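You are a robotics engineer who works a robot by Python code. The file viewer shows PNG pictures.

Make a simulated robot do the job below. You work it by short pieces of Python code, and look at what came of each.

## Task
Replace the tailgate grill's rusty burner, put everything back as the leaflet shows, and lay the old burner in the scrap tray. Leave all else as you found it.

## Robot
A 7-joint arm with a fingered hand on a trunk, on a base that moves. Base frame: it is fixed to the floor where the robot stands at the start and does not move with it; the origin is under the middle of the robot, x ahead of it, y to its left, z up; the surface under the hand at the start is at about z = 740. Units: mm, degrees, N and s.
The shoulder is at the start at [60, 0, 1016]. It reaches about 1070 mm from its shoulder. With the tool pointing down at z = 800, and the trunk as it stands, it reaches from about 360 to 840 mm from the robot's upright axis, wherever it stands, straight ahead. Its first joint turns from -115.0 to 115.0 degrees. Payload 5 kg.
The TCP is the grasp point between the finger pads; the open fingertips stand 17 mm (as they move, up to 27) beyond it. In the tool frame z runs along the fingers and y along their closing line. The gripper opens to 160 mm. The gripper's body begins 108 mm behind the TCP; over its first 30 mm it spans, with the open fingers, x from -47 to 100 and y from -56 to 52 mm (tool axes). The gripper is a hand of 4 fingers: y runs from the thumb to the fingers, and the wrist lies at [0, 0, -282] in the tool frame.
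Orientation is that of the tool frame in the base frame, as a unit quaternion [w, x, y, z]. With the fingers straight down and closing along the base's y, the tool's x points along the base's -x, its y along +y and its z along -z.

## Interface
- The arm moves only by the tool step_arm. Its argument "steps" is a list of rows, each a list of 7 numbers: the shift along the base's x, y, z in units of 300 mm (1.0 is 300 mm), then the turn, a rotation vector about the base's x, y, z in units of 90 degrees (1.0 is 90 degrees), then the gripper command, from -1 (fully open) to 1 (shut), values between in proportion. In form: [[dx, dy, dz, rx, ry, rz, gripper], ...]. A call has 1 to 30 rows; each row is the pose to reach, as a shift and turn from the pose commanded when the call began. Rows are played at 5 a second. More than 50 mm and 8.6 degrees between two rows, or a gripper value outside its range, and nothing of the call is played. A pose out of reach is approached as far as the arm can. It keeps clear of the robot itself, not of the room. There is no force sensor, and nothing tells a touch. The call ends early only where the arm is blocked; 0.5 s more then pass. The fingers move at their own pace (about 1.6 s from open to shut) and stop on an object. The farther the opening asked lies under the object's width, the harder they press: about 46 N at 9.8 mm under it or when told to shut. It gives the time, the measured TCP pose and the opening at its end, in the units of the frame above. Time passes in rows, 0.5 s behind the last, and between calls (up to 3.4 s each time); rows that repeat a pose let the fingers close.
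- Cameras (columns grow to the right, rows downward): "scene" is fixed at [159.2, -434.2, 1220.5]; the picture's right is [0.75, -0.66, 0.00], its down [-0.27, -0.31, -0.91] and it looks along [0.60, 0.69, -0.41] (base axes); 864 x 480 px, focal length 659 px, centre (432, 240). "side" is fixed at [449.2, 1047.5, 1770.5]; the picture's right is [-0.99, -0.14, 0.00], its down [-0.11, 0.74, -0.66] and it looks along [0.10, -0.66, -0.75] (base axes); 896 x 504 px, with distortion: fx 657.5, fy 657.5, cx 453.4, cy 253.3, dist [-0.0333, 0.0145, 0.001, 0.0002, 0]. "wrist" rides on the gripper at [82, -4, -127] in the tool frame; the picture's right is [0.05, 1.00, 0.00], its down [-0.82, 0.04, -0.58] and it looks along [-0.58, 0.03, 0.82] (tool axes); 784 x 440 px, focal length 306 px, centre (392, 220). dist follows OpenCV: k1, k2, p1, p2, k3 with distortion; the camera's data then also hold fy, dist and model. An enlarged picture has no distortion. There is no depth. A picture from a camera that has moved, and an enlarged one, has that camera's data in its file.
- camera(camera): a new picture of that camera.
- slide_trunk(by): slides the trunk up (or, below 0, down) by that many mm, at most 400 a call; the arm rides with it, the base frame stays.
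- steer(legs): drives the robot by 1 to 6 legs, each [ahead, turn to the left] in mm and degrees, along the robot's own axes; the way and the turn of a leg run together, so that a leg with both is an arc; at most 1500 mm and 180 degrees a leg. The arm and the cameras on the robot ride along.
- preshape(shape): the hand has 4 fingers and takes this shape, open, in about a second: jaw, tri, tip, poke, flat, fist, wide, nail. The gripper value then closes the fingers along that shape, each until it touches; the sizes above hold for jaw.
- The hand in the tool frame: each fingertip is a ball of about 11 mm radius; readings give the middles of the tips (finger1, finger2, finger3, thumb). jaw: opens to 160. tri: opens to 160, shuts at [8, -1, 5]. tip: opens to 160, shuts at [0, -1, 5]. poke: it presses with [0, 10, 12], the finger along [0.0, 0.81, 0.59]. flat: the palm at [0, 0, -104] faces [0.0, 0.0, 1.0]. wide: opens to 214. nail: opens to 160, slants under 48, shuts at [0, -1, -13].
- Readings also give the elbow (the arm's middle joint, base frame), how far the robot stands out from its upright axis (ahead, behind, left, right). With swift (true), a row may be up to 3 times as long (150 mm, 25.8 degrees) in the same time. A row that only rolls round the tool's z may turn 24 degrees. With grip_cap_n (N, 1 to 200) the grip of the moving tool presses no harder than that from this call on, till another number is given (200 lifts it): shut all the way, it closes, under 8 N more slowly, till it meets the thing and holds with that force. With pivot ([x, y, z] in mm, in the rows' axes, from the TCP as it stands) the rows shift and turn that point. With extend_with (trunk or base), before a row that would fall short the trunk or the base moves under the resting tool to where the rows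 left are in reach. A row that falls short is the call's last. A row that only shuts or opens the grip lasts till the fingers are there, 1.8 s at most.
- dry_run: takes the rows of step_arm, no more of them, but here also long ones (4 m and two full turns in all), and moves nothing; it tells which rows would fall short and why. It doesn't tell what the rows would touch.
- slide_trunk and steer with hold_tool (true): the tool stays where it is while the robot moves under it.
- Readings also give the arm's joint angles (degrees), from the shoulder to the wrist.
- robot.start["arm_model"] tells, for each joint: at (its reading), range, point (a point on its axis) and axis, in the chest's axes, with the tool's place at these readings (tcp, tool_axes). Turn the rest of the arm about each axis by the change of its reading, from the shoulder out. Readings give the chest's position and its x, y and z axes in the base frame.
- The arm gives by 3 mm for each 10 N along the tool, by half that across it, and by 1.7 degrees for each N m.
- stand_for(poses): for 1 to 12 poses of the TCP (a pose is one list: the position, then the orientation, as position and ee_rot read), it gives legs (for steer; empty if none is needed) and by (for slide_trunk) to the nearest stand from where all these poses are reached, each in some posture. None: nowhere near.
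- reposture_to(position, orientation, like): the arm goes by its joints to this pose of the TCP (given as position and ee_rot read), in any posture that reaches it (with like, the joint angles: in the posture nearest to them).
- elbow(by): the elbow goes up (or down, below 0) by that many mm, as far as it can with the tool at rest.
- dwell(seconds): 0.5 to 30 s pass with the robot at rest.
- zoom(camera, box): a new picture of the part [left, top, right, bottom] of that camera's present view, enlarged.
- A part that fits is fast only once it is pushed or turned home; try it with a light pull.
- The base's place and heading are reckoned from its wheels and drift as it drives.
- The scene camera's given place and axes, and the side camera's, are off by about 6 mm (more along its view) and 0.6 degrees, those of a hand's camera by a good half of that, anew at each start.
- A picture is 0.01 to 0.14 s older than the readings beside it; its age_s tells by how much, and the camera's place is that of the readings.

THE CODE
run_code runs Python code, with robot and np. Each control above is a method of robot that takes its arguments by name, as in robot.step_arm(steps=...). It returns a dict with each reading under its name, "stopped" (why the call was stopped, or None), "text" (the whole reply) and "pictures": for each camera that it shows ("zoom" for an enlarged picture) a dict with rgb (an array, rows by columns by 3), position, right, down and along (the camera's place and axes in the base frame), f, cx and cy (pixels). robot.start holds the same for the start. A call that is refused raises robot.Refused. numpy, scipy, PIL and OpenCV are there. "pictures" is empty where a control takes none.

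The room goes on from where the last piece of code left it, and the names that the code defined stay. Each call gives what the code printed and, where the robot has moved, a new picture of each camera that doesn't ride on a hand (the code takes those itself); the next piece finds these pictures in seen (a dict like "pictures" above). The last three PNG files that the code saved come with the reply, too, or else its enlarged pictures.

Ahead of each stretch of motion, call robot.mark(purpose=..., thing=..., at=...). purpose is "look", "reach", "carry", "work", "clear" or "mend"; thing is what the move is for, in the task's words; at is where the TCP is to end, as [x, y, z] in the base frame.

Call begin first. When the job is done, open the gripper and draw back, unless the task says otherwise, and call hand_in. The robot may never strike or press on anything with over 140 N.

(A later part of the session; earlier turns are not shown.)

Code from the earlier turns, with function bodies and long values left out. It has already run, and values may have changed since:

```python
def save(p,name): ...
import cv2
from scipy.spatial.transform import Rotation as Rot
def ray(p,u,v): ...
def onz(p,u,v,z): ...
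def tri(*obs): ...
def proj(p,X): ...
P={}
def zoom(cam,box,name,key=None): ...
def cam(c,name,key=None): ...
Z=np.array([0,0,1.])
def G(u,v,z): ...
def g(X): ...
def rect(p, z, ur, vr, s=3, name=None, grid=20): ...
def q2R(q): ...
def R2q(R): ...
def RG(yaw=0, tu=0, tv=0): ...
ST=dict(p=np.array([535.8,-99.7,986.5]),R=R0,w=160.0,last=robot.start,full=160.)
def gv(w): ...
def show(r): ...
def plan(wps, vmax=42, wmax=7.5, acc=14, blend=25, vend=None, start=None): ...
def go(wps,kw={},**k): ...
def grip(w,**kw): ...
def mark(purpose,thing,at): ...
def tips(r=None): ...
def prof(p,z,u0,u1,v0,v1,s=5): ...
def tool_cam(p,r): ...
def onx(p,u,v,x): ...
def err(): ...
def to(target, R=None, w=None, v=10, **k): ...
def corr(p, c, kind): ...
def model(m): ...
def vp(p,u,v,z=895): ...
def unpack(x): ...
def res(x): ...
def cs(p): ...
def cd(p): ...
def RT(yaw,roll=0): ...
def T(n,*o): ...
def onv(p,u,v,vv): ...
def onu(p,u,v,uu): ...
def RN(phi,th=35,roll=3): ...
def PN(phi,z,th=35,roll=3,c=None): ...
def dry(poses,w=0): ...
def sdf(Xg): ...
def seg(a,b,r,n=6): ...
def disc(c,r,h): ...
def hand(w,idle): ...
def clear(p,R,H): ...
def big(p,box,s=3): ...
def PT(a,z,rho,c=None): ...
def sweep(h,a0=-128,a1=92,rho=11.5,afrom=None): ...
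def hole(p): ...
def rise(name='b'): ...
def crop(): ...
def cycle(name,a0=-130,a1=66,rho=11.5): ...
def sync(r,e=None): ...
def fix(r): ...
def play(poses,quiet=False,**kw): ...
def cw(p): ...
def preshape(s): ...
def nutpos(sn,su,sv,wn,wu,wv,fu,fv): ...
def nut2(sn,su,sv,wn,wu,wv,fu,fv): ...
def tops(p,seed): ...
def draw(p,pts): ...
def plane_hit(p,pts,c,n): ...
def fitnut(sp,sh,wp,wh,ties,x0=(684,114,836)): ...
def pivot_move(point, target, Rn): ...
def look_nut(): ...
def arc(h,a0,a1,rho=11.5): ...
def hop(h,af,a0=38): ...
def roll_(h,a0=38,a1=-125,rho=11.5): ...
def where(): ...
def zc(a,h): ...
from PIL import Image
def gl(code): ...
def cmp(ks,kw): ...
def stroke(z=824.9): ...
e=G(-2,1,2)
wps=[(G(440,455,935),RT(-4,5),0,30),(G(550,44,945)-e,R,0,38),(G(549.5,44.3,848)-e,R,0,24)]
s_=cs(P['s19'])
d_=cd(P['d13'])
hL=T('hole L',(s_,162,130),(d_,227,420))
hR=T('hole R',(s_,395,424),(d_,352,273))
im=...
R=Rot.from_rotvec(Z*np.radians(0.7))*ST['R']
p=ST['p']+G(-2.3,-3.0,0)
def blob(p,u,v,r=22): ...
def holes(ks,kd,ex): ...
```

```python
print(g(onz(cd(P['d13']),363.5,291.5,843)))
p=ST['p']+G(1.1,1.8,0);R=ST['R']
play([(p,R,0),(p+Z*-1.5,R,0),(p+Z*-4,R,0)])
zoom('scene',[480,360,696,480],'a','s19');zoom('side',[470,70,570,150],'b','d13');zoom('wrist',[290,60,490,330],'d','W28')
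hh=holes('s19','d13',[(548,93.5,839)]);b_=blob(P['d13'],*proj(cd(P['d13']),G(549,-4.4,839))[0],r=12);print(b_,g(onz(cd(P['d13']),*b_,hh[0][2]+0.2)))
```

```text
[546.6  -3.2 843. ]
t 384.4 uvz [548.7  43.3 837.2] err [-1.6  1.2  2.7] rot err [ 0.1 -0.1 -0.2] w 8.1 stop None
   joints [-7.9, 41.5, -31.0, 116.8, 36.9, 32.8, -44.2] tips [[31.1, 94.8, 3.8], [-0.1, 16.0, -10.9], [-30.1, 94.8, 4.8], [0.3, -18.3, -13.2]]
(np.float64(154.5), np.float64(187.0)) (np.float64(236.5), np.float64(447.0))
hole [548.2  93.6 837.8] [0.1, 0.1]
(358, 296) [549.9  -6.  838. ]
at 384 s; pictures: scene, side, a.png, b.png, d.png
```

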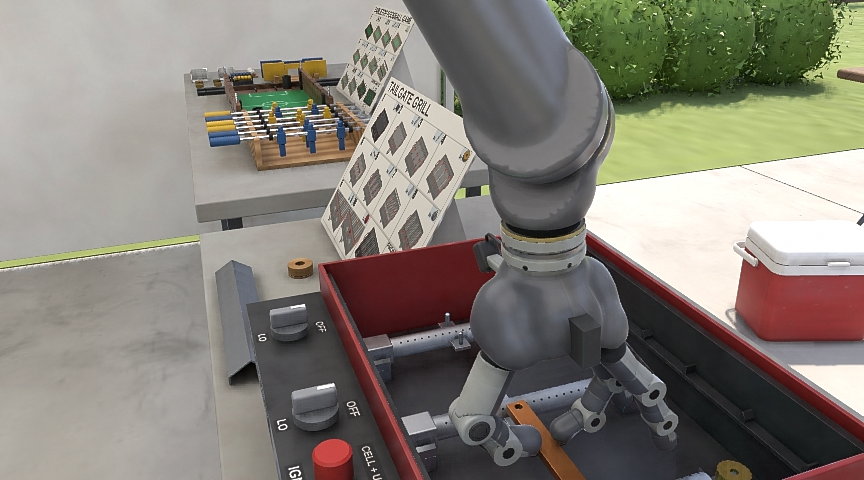

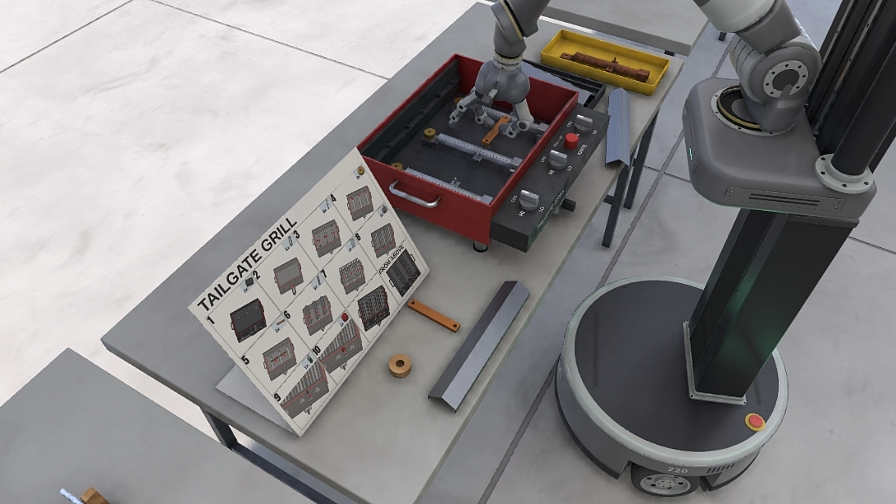

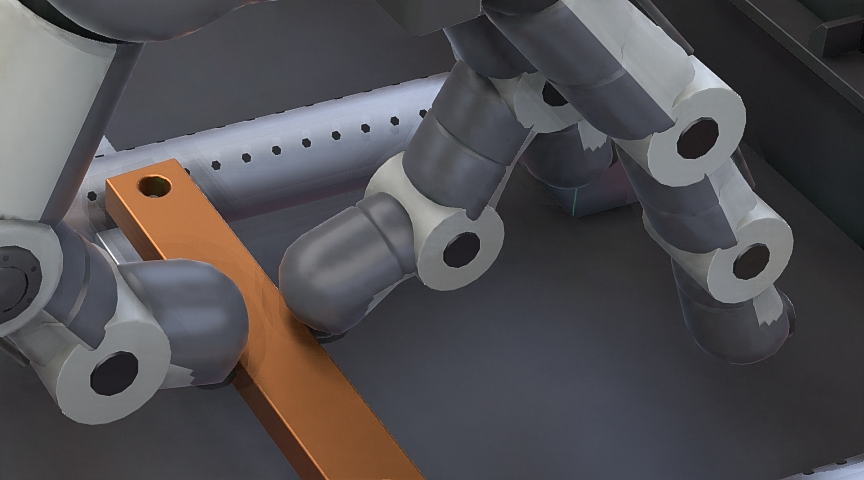

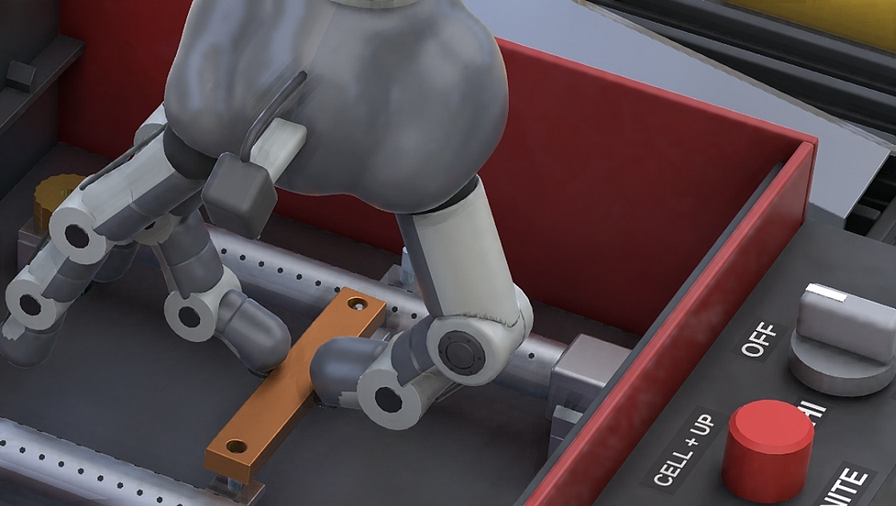

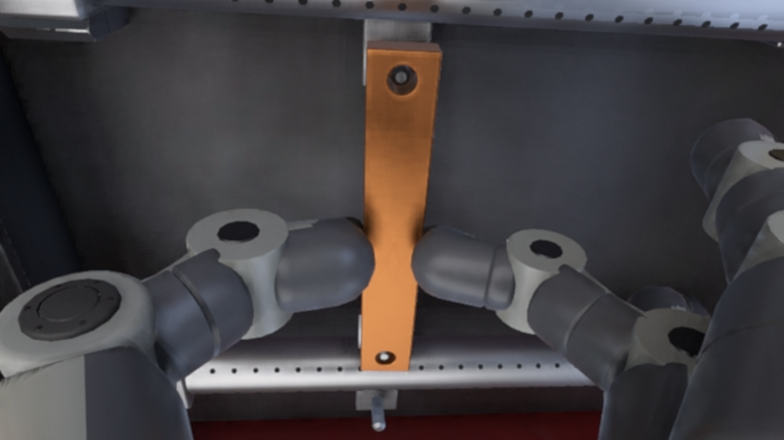

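```python
p=ST['p'].copy();R=ST['R']
play([(p+Z*-4,R,0),(p+Z*-8,R,0),(p+Z*-9.8,R,0)]);zoom('wrist',[290,60,490,330],'c')
p=ST['p'].copy()
mark('clear','carry-over strip',G(548,44,940))
play([(p,R,22)],quiet=True)
e=G(-2.7,1.8,2.2);R2=RT(-3.6,7);tg=G(438.5,506,741.3)
mark('reach','carry-over strip',tg)
play(plan([(G(550,44,945),R,22,36),(G(441,495,945)-e,R2,22),(tg+Z*22-e,R2,22,34),(tg-e,R2,22,9)],blend=35),grip_cap_n=200);print(tips())
zoom('wrist',[290,60,490,330],'d','W29');zoom('scene',[480,360,696,480],'a','s19')
```

```text
t 385.3 uvz [549.3  43.2 828. ] err [-1.   1.1  3.3] rot err [ 0.  -0.  -0.3] w 8.6 stop None
   joints [-7.0, 42.4, -30.1, 116.6, 37.9, 31.8, -44.6] tips [[31.1, 94.8, 3.8], [-0.1, 16.0, -10.9], [-30.1, 94.8, 4.8], [0.1, -18.3, -13.5]]
t 392.3 uvz [441.2 505.1 742.1] err [0.  0.9 3. ] rot err [ 0.1  0.2 -0.1] w 21.8 stop None
   joints [-33.8, 58.8, -7.8, 89.6, 15.4, 32.6, -64.2] tips [[29.5, 121.9, -13.3], [-0.3, 21.6, -10.7], [-30.0, 124.4, -15.2], [0.7, -24.1, -13.8]]
[[419.6 626.  770.5]
 [442.8 525.1 755.4]
 [479.1 624.4 772.5]
 [438.9 479.5 752.8]]
at 392 s; pictures: scene, side, c.png, d.png, a.png
```

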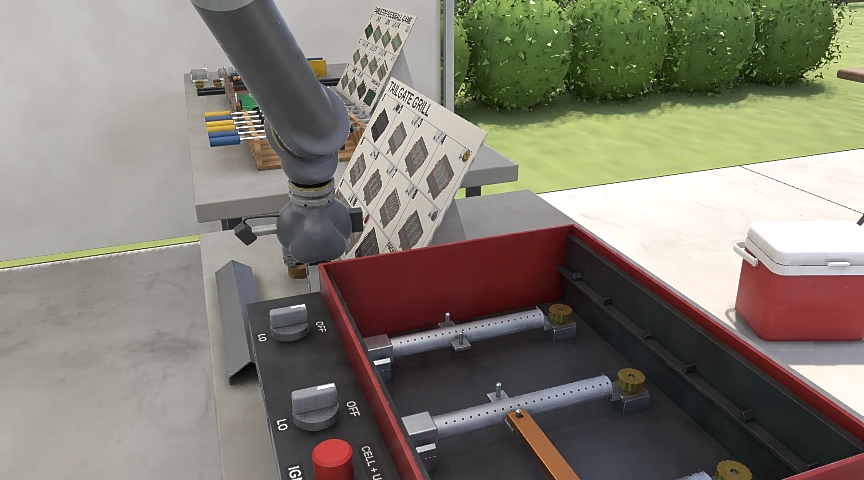

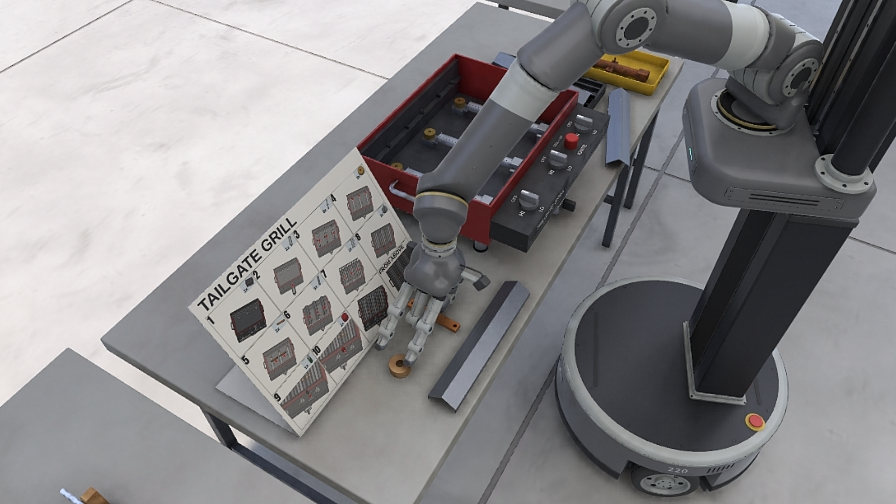

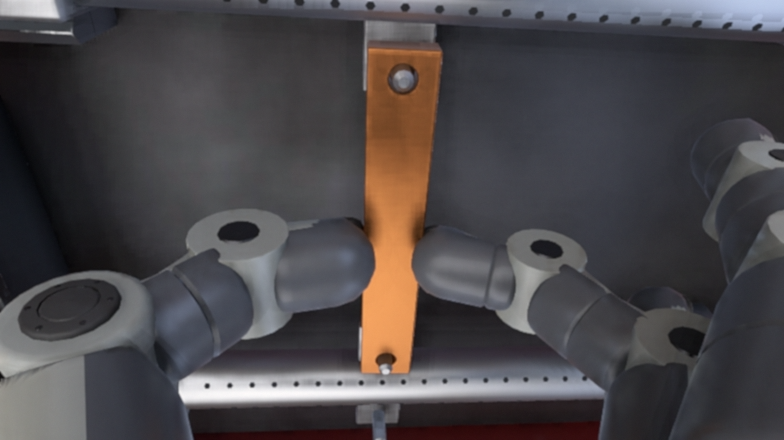

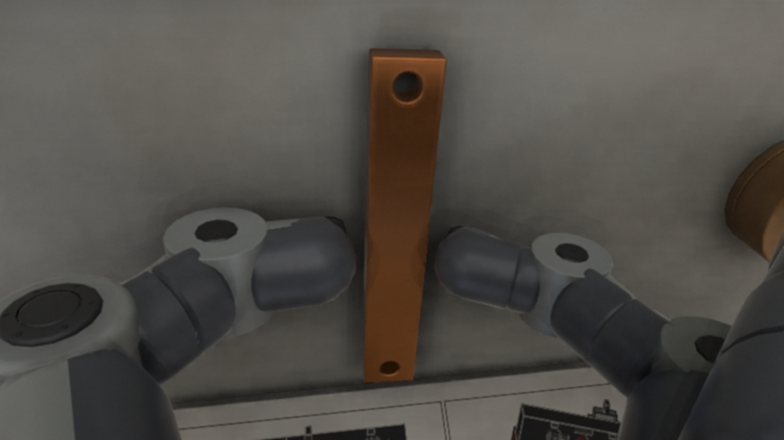

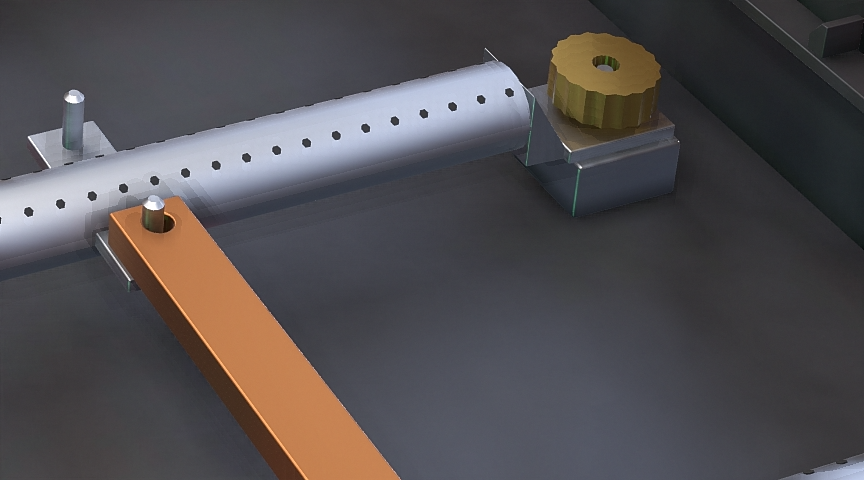

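```python
p=ST['p']+G(-1.5,1.2,-0.8);R=ST['R']
r=play([(p,R,22),(p,R,0)]+[(p+Z*d,R,0) for d in (6,14,24)],grip_cap_n=15)
zoom('wrist',[290,60,490,330],'c','W29')
if r['gripper_width']>5:
    mark('carry','carry-over strip',G(548.6,184.2,828))
    e=G(-1,2,3);R=RT(-90.5,7)
    wps=[(G(438,495,935),RT(-6,7),0,30),(G(480,340,950),RT(-45,7),0,38),(G(549,184,940)-e,R,0,38),(G(548.6,183,846)-e,R,0,24)]
    play(plan(wps,vmax=38,acc=10,blend=35))
    zoom('wrist',[290,60,490,330],'d','W28');zoom('scene',[400,300,580,400],'a','s19');zoom('side',[425,115,525,195],'b','d13')
```

```text
t 394.1 uvz [438.4 507.  765.7] err [-1.3  1.6  3.4] rot err [ 0.1  0.2 -0.1] w 9.3 stop None
   joints [-35.4, 56.2, -9.7, 90.7, 16.2, 34.8, -65.2] tips [[29.6, 109.8, -3.7], [0.0, 15.2, -10.5], [-29.7, 107.7, -1.9], [0.1, -19.2, -14.1]]
t 399.4 uvz [546.5 180.6 846.9] err [-3.1 -0.4  3.9] rot err [ 0.3 -0.1  0. ] w 6.9 stop None
   joints [-25.2, 41.9, -32.7, 114.6, 34.8, 32.5, -24.4] tips [[29.8, 94.3, 3.8], [0.0, 15.2, -10.5], [-30.1, 94.5, 5.9], [0.1, -18.8, -13.0]]
at 399 s; pictures: scene, side, d.png, a.png, b.png
```

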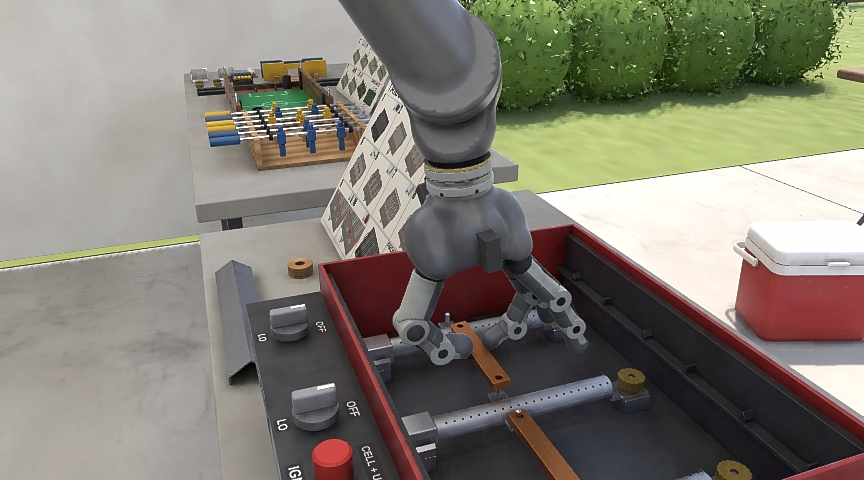

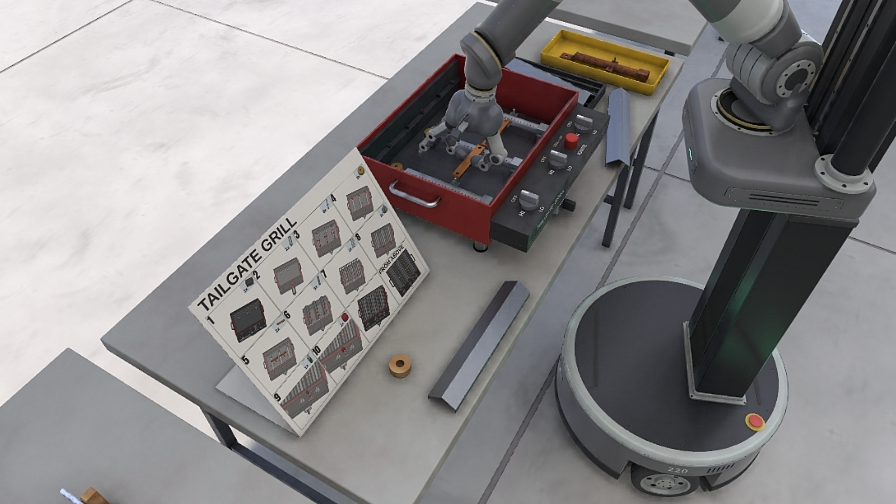

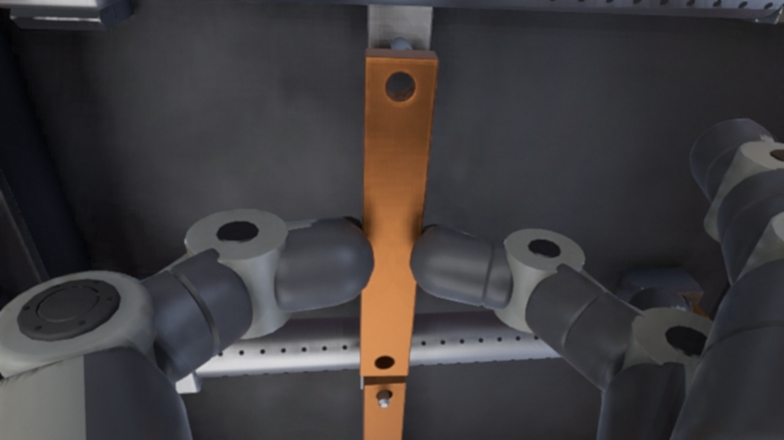

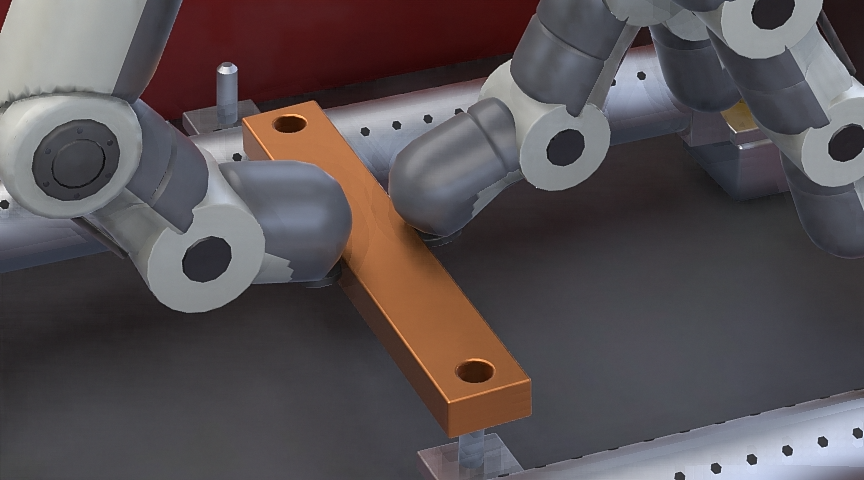

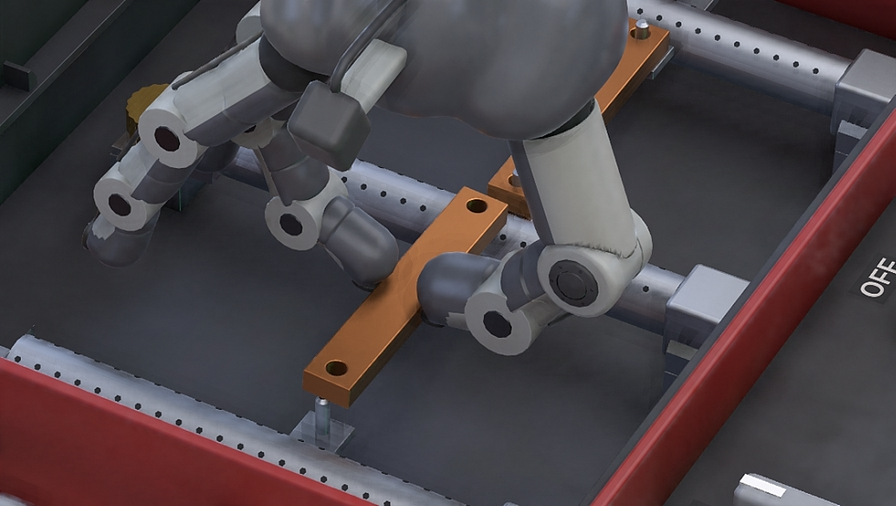

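```python
s_=cs(P['s19']);d_=cd(P['d13'])
hL=T('hole L',(s_,289.5,123),(d_,337,368));hR=T('hole R',(s_,475,371),(d_,477,206))
pL=T('pin L',(cs(P['s17']),246,193),(d_,323.5,401));pR=np.array([548.2,135.7,834.7])
dc=(pL+pR)/2-(hL+hR)/2;yw=np.degrees(np.arctan2(-(pL-pR)[0],(pL-pR)[1])-np.arctan2(-(hL-hR)[0],(hL-hR)[1]));print(dc,yw)
R=Rot.from_rotvec(Z*np.radians(yw))*ST['R'];p=ST['p']+G(dc[0],dc[1],0)
dz=dc[2]+8+0.8
play([(p+Z*dz*0.4,R,0),(p+Z*dz,R,0)])
zoom('scene',[400,300,580,400],'a','s19');zoom('side',[425,115,525,195],'b','d13')
hh=holes('s19','d13',[pL+[0,0,8.8],pR+[0,0,8.8]])
```

```text
hole L [546.5 228.2 846. ] [0.1, 0.1]
hole R [545.9 130.5 845.5] [0.0, 0.0]
pin L [549.1 233.1 834.2] [0.2, 0.2]
[  2.5   5.  -11.3] -0.20981544250551312
t 399.9 uvz [549.7 187.3 844.3] err [-2.3  1.2  3.8] rot err [ 0.2 -0.1 -0.3] w 7.0 stop None
   joints [-25.8, 42.8, -32.9, 113.5, 34.6, 33.1, -23.2] tips [[29.8, 94.3, 3.8], [0.0, 15.2, -10.5], [-30.1, 94.5, 5.9], [0.1, -18.8, -13.0]]
(np.float64(294.5), np.float64(113.5)) (np.float64(316.5), np.float64(380.5))
hole [550.5 234.9 843.9] [0.1, 0.1]
(np.float64(474.0), np.float64(359.0)) (np.float64(460.0), np.float64(219.0))
hole [548.9 137.1 843.2] [0.1, 0.1]
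at 400 s; pictures: scene, side, a.png, b.png
```

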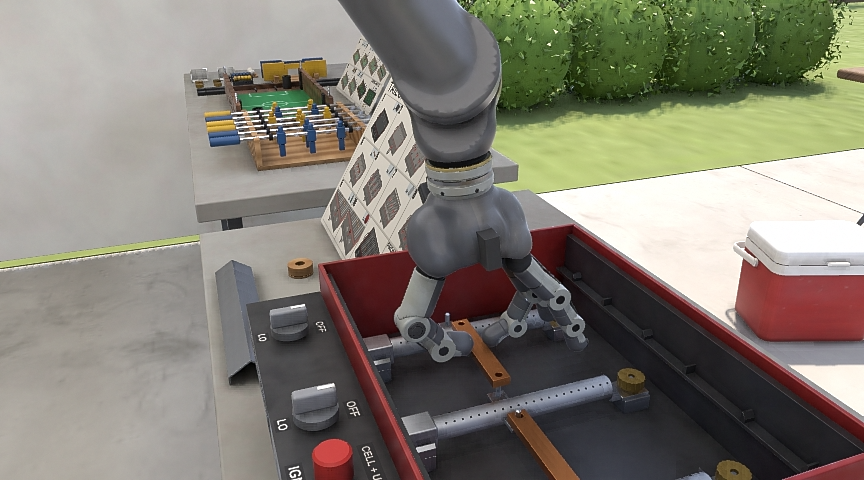

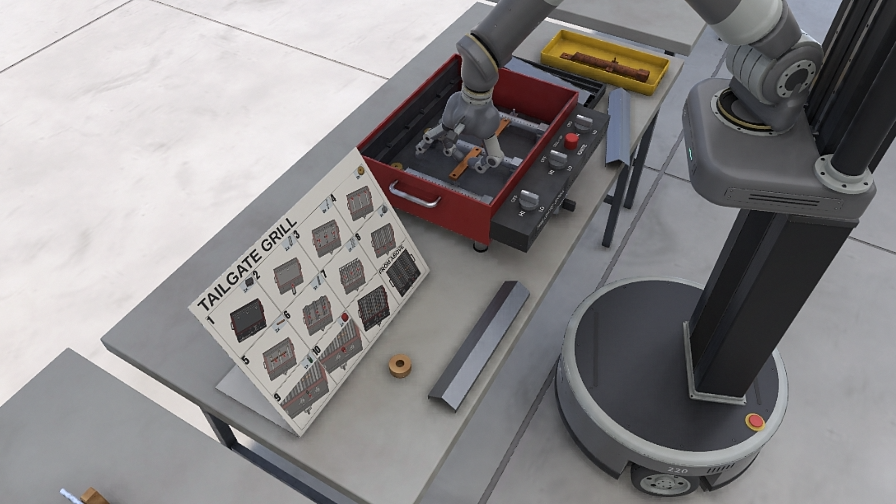

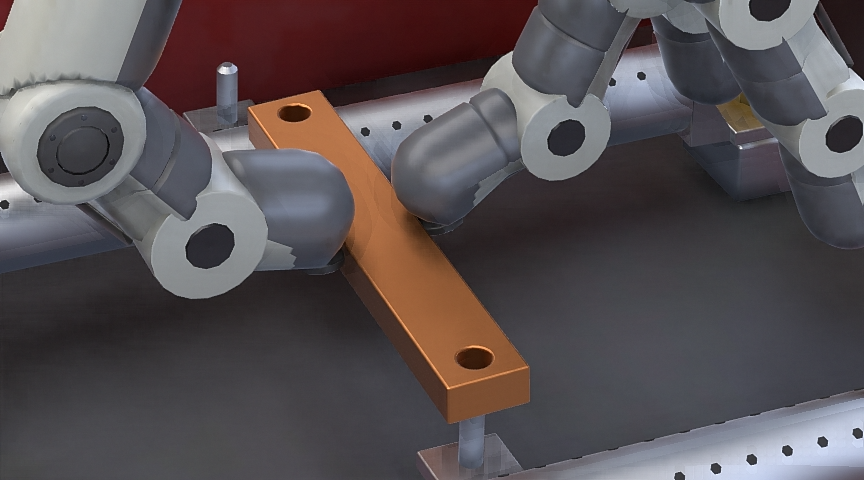

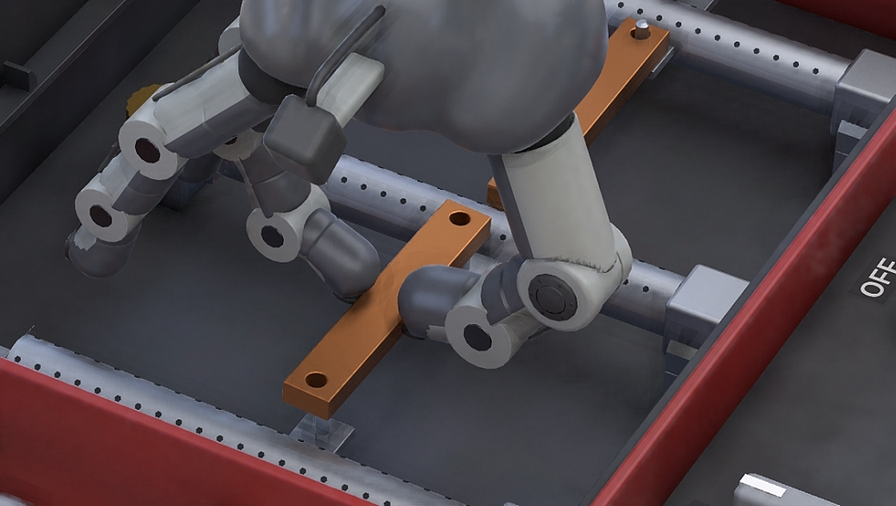

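```python
R=Rot.from_rotvec(Z*np.radians(0.4))*ST['R'];p=ST['p']+G(-1.0,-1.5,0)
play([(p,R,0),(p+Z*-2,R,0),(p+Z*-5.5,R,0)])
zoom('wrist',[290,60,490,330],'d','W28');zoom('scene',[400,300,580,400],'a','s19');zoom('side',[425,115,525,195],'b','d13')
hh=holes('s19','d13',[pL+[0,0,4],pR+[0,0,3.2]])
```

```text
t 400.9 uvz [549.5 184.1 836.8] err [-1.6 -0.4  1.8] rot err [ 0.1 -0.2 -0.2] w 6.9 stop None
   joints [-24.7, 43.4, -31.8, 113.5, 35.5, 32.0, -24.1] tips [[29.8, 94.3, 3.8], [-0.4, 14.0, -11.3], [-30.1, 94.5, 5.9], [0.1, -18.8, -13.0]]
(292, 139) (np.float64(323.0), np.float64(395.5))
hole [549.  233.9 837.6] [0.5, 0.5]
(473, 385) (np.float64(463.5), np.float64(233.0))
hole [548.2 136.4 837.3] [0.4, 0.4]
at 401 s; pictures: scene, side, d.png, a.png, b.png
```

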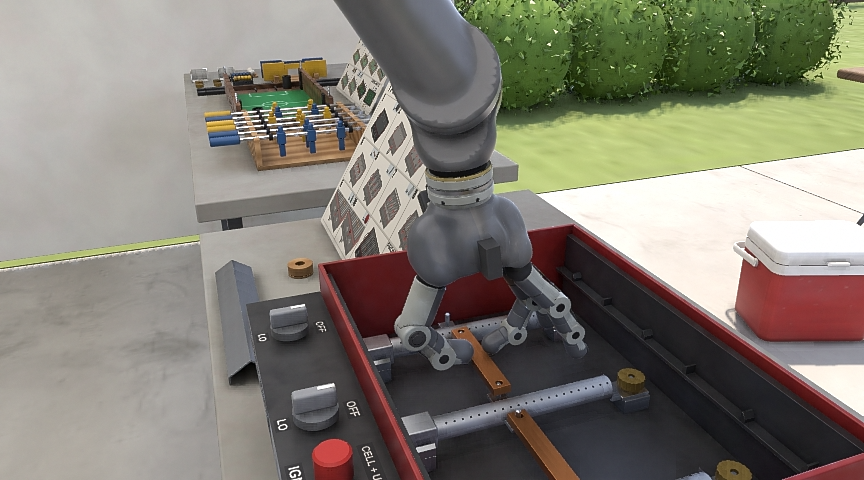

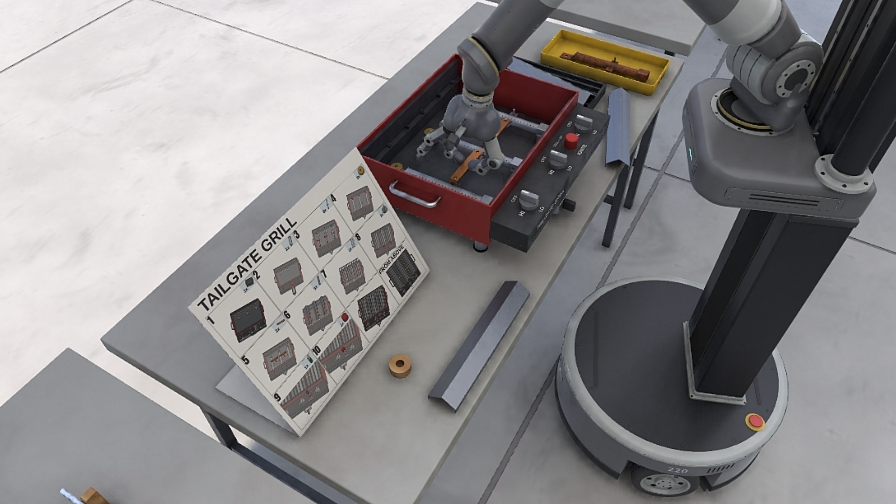

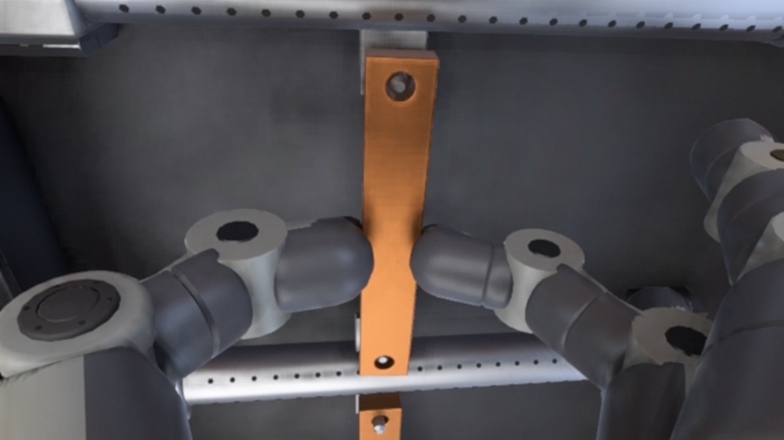

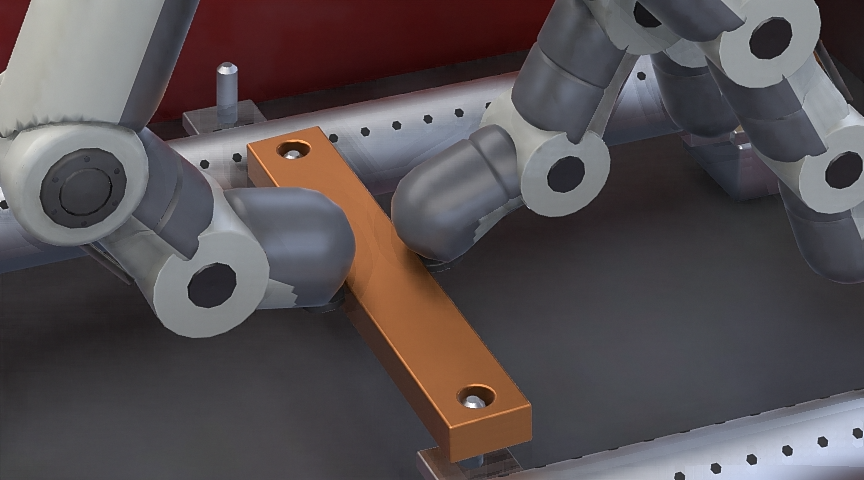

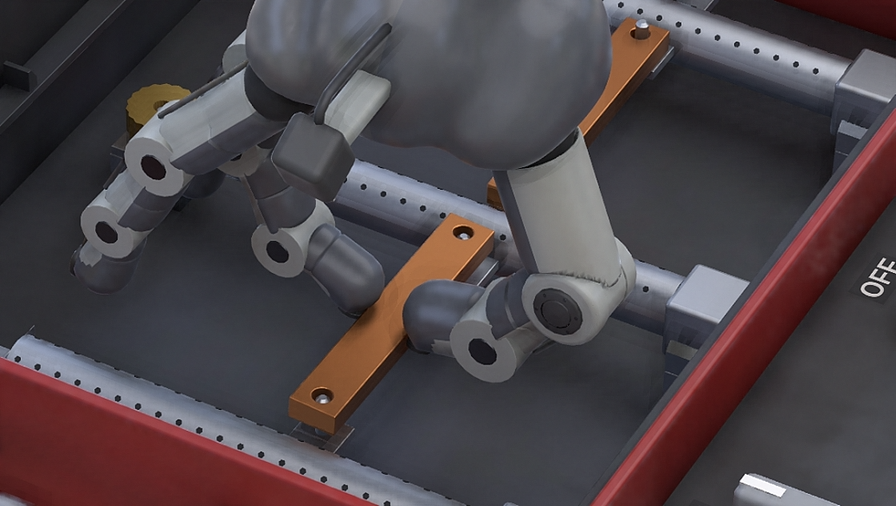

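```python
p=ST['p'].copy();R=ST['R']
play([(p+Z*-4,R,0),(p+Z*-8.4,R,0)]);p=ST['p'].copy()
mark('clear','carry-over strip',G(548,184,940))
play([(p,R,24)],quiet=True)
zoom('side',[230,215,440,400],'a');zoom('side',[240,275,400,440],'b')
pd_=zoom('side',[400,270,560,420],'c','d14');rect(cd(pd_),750,(270,400),(330,690),3,'d',20)
save(zoom('side',[185,145,440,440],'c'),'c.png')
```

```text
t 401.5 uvz [548.6 186.5 829.6] err [-2.5  1.9  3. ] rot err [ 0.3  0.  -0.2] w 7.2 stop None
   joints [-24.1, 44.1, -30.9, 113.4, 36.4, 31.2, -24.4] tips [[29.8, 94.3, 3.8], [-0.2, 14.5, -10.5], [-30.1, 94.5, 5.9], [0.1, -18.8, -13.0]]
at 403 s; pictures: scene, side, b.png, d.png, c.png
```

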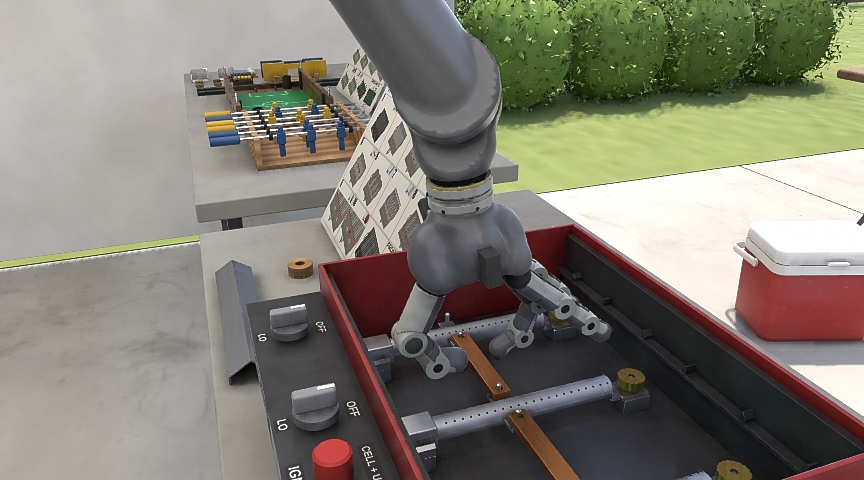

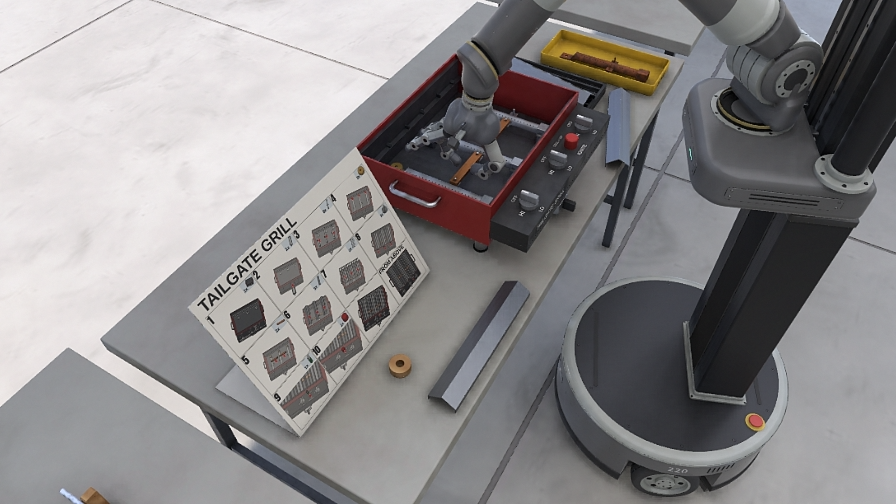

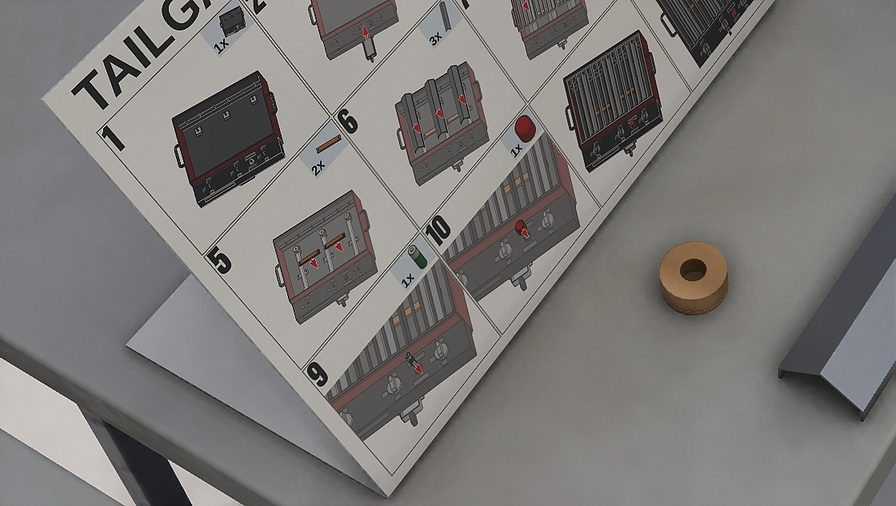

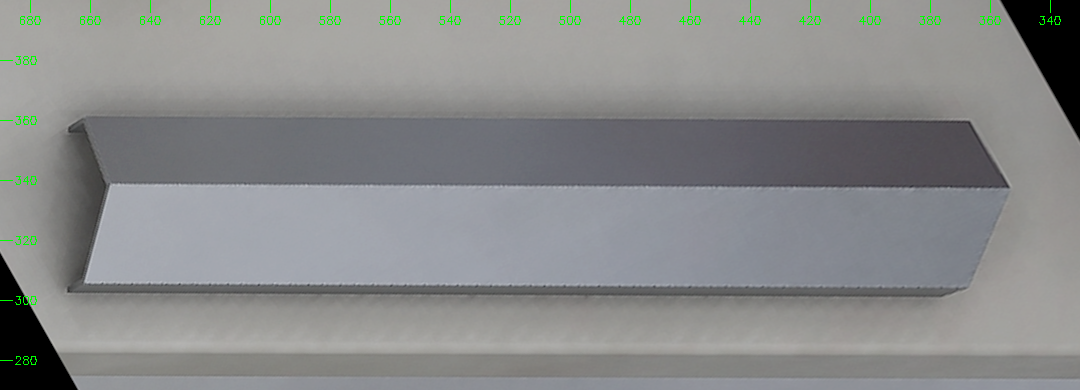

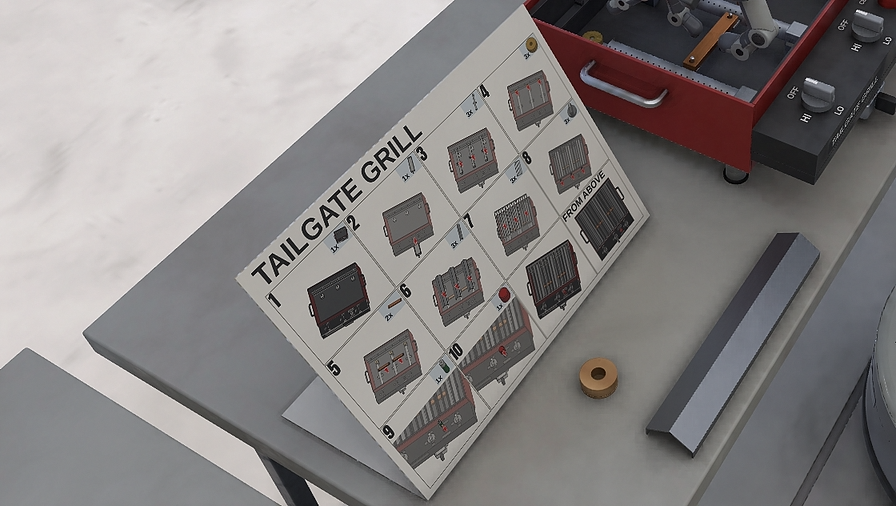

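```python
e=G(-2,1.5,2.2);R2=RT(-90.3,1.3)
mark('reach','heat tent',G(332.8,512.5,756))
play(plan([(G(548,186,945),RT(-90,5),24,36),(G(340,500,945),R2,24),(G(332.8,512.5,835)-e,R2,24)],blend=40),grip_cap_n=200)
preshape('jaw')
pw=cam('wrist','d','W30');rect(cw(pw),749,(270,400),(330,690),3,'e',20)
zoom('scene',[400,300,660,480],'a','s20')
```

```text
t 407.0 uvz [333.8 514.3 834.6] err [-1.   3.3  1.8] rot err [ 0.3 -0.1 -0.2] w 24.1 stop None
   joints [-65.9, 51.0, -35.0, 99.5, 27.3, 48.5, 19.3] tips [[29.7, 125.2, -14.4], [-0.3, 23.7, -11.0], [-29.9, 123.5, -13.2], [-0.8, -25.3, -14.1]]
at 408 s; pictures: scene, side, d.png, e.png, a.png
```

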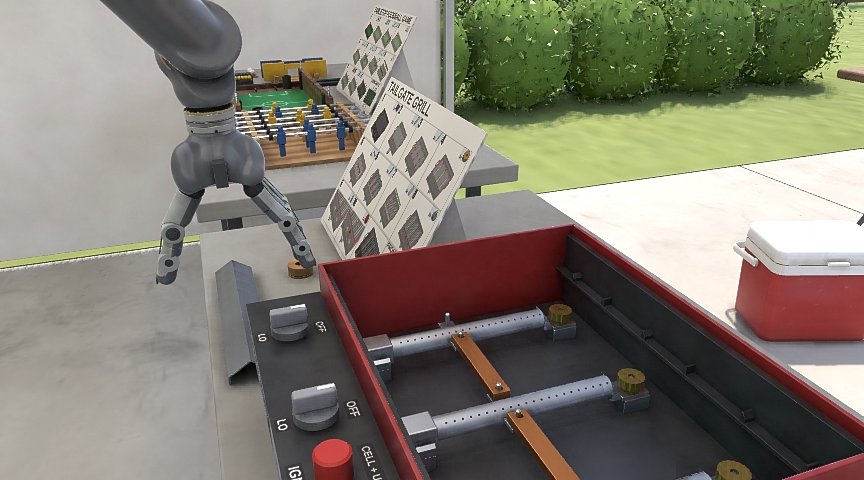

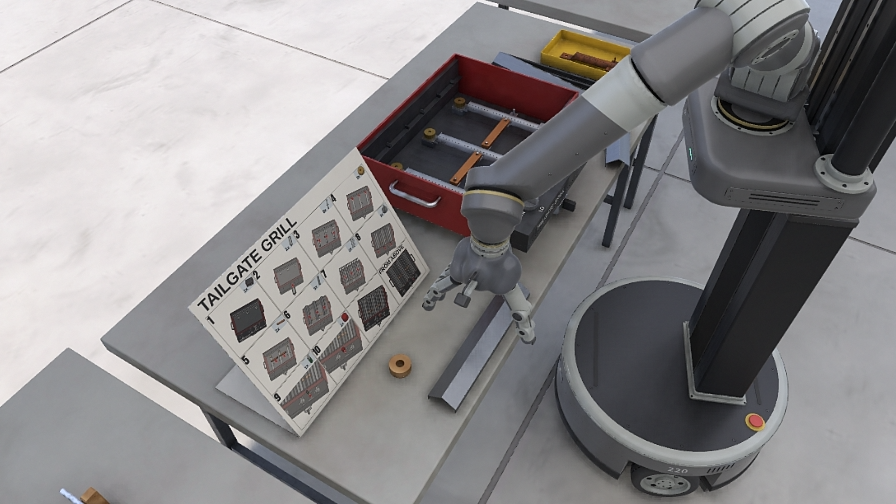

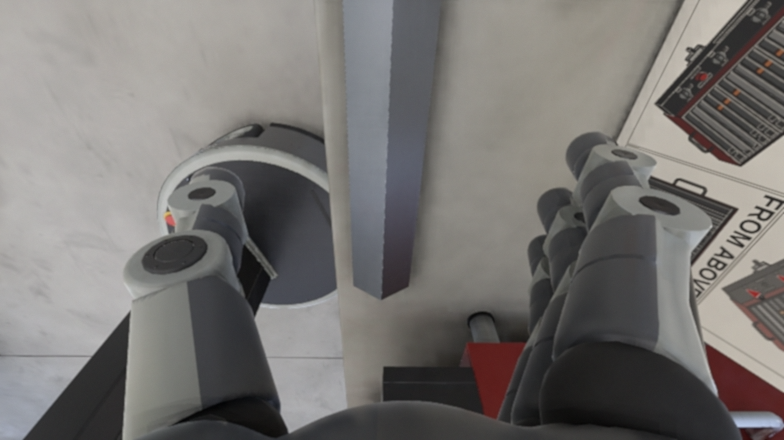

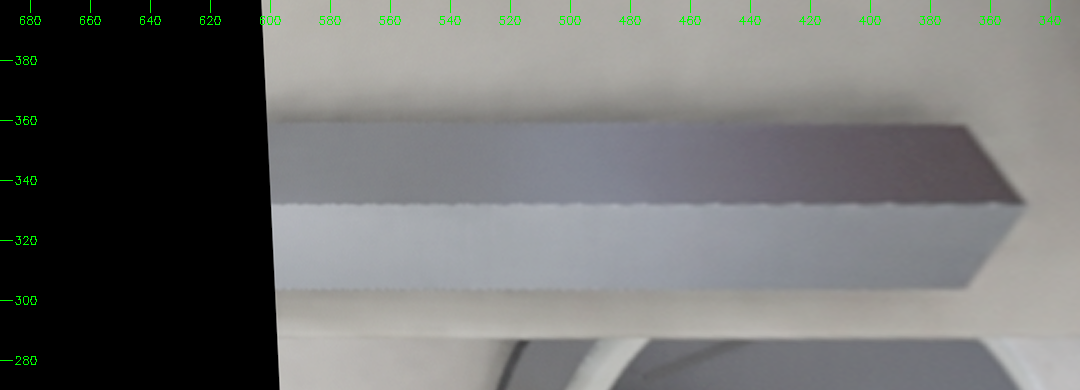

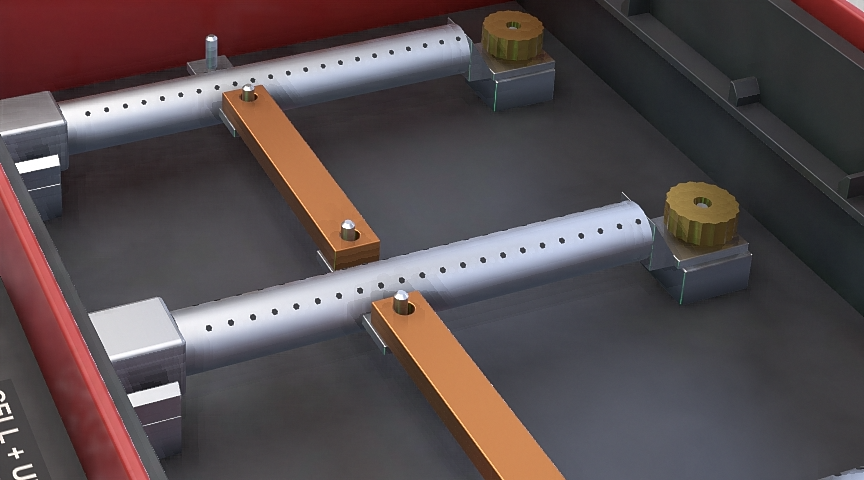

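```python
e=err();tg=G(331.8,515,756.2);R=RT(-90.2,1.3)
pl=plan([(tg+Z*15-e,R,67,14),(tg-e,R,67,8)],vmax=14);pl=[(p,R,68) for p,R,w in pl]
play(pl,quiet=True);print(ST['last']['gripper_width'],g(ST['last']['position']),g(err()))
r=grip(44,grip_cap_n=25);print(tips())
mark('carry','heat tent',G(578.5,253,856))
p=ST['p'].copy();play([(p+Z*d,R,44) for d in (5,14,26)])
cam('wrist','d','W31');zoom('side',[400,250,560,420],'c','d14')
```

```text
66.9 [331.9 514.5 758.3] [-1.   2.4  4.2]
t 410.5 uvz [328.7 515.4 756.4] err [-4.2  3.2  2.3] rot err [ 0.2  0.  -0.3] w 53.3 stop None
   joints [-62.9, 58.9, -30.2, 97.0, 34.1, 41.6, 18.2] tips [[28.7, 31.3, 4.5], [-0.3, 32.3, 5.0], [-29.9, 32.9, 5.7], [-0.1, -41.2, 3.3]]
[[360.3 543.9 752.7]
 [361.1 514.9 752.1]
 [361.4 485.3 751.3]
 [287.6 515.7 752.2]]
t 411.5 uvz [330.  512.9 783.5] err [-2.9  0.8  3.4] rot err [ 0.2 -0.2 -0.4] w 52.2 stop None
   joints [-63.9, 55.9, -31.6, 98.5, 32.1, 43.3, 18.7] tips [[28.7, 31.3, 4.5], [-0.4, 31.8, 5.7], [-29.8, 32.5, 5.7], [-0.1, -41.2, 3.3]]
at 412 s; pictures: scene, side, d.png, c.png
```

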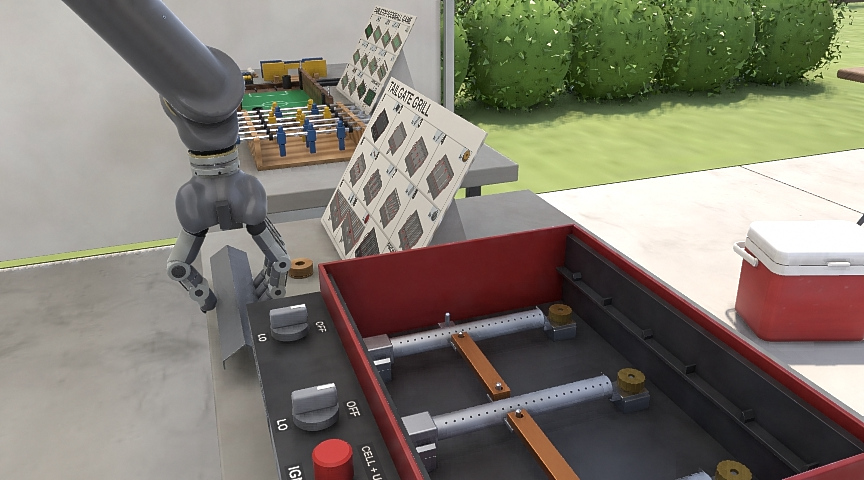

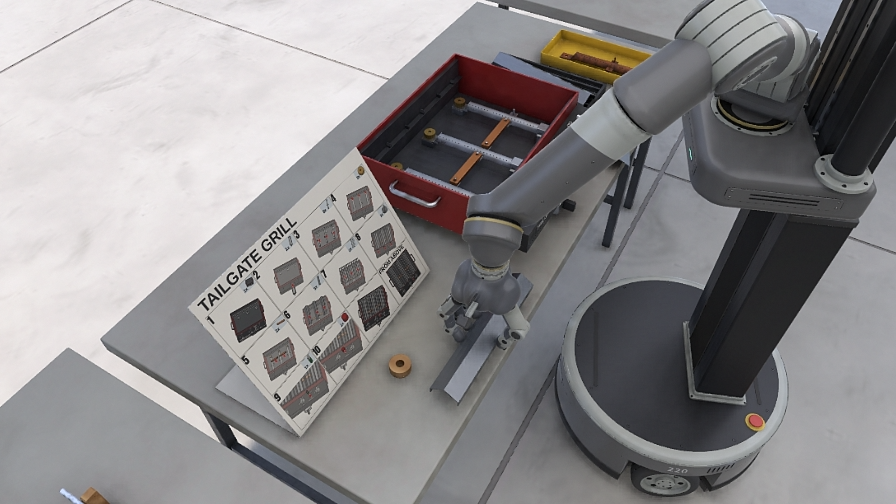

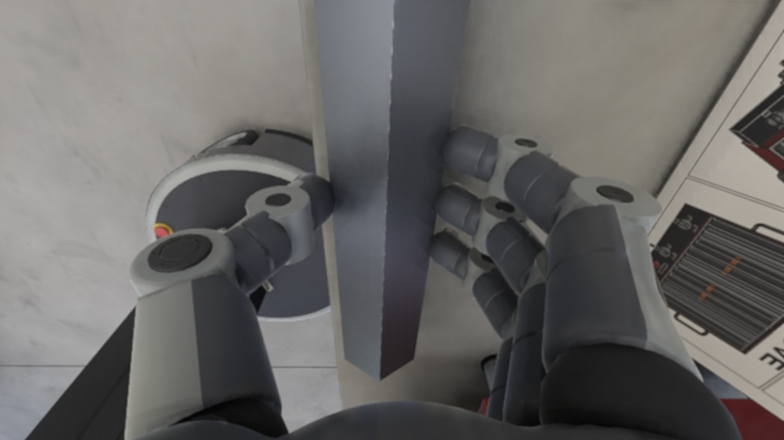

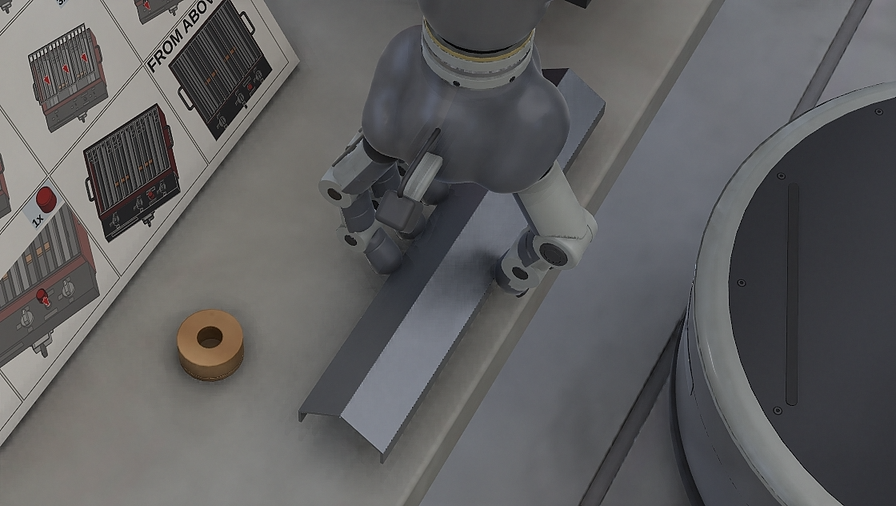

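```python
e=G(-2,1.5,2.5);R=RT(0,1.3)
play(plan([(G(334,510,945),RT(-88,1.3),44,32),(G(578,257,950)-e,R,44,38),(G(578,257.5,916)-e,R,44,16)],vmax=38,acc=10,blend=30))
zoom('scene',[330,220,600,370],'a','s21');zoom('side',[355,110,535,230],'b','d15');cam('wrist','d','W32')
```

```text
t 416.3 uvz [578.7 257.6 915.5] err [-1.3  1.6  2. ] rot err [-0.1  0.2 -0.4] w 52.1 stop None
   joints [-16.0, 39.3, -18.0, 97.0, 3.1, 53.9, -93.2] tips [[30.3, 31.9, 5.4], [-0.4, 31.8, 5.7], [-29.8, 32.5, 5.7], [-0.1, -41.2, 3.3]]
at 416 s; pictures: scene, side, a.png, b.png, d.png
```

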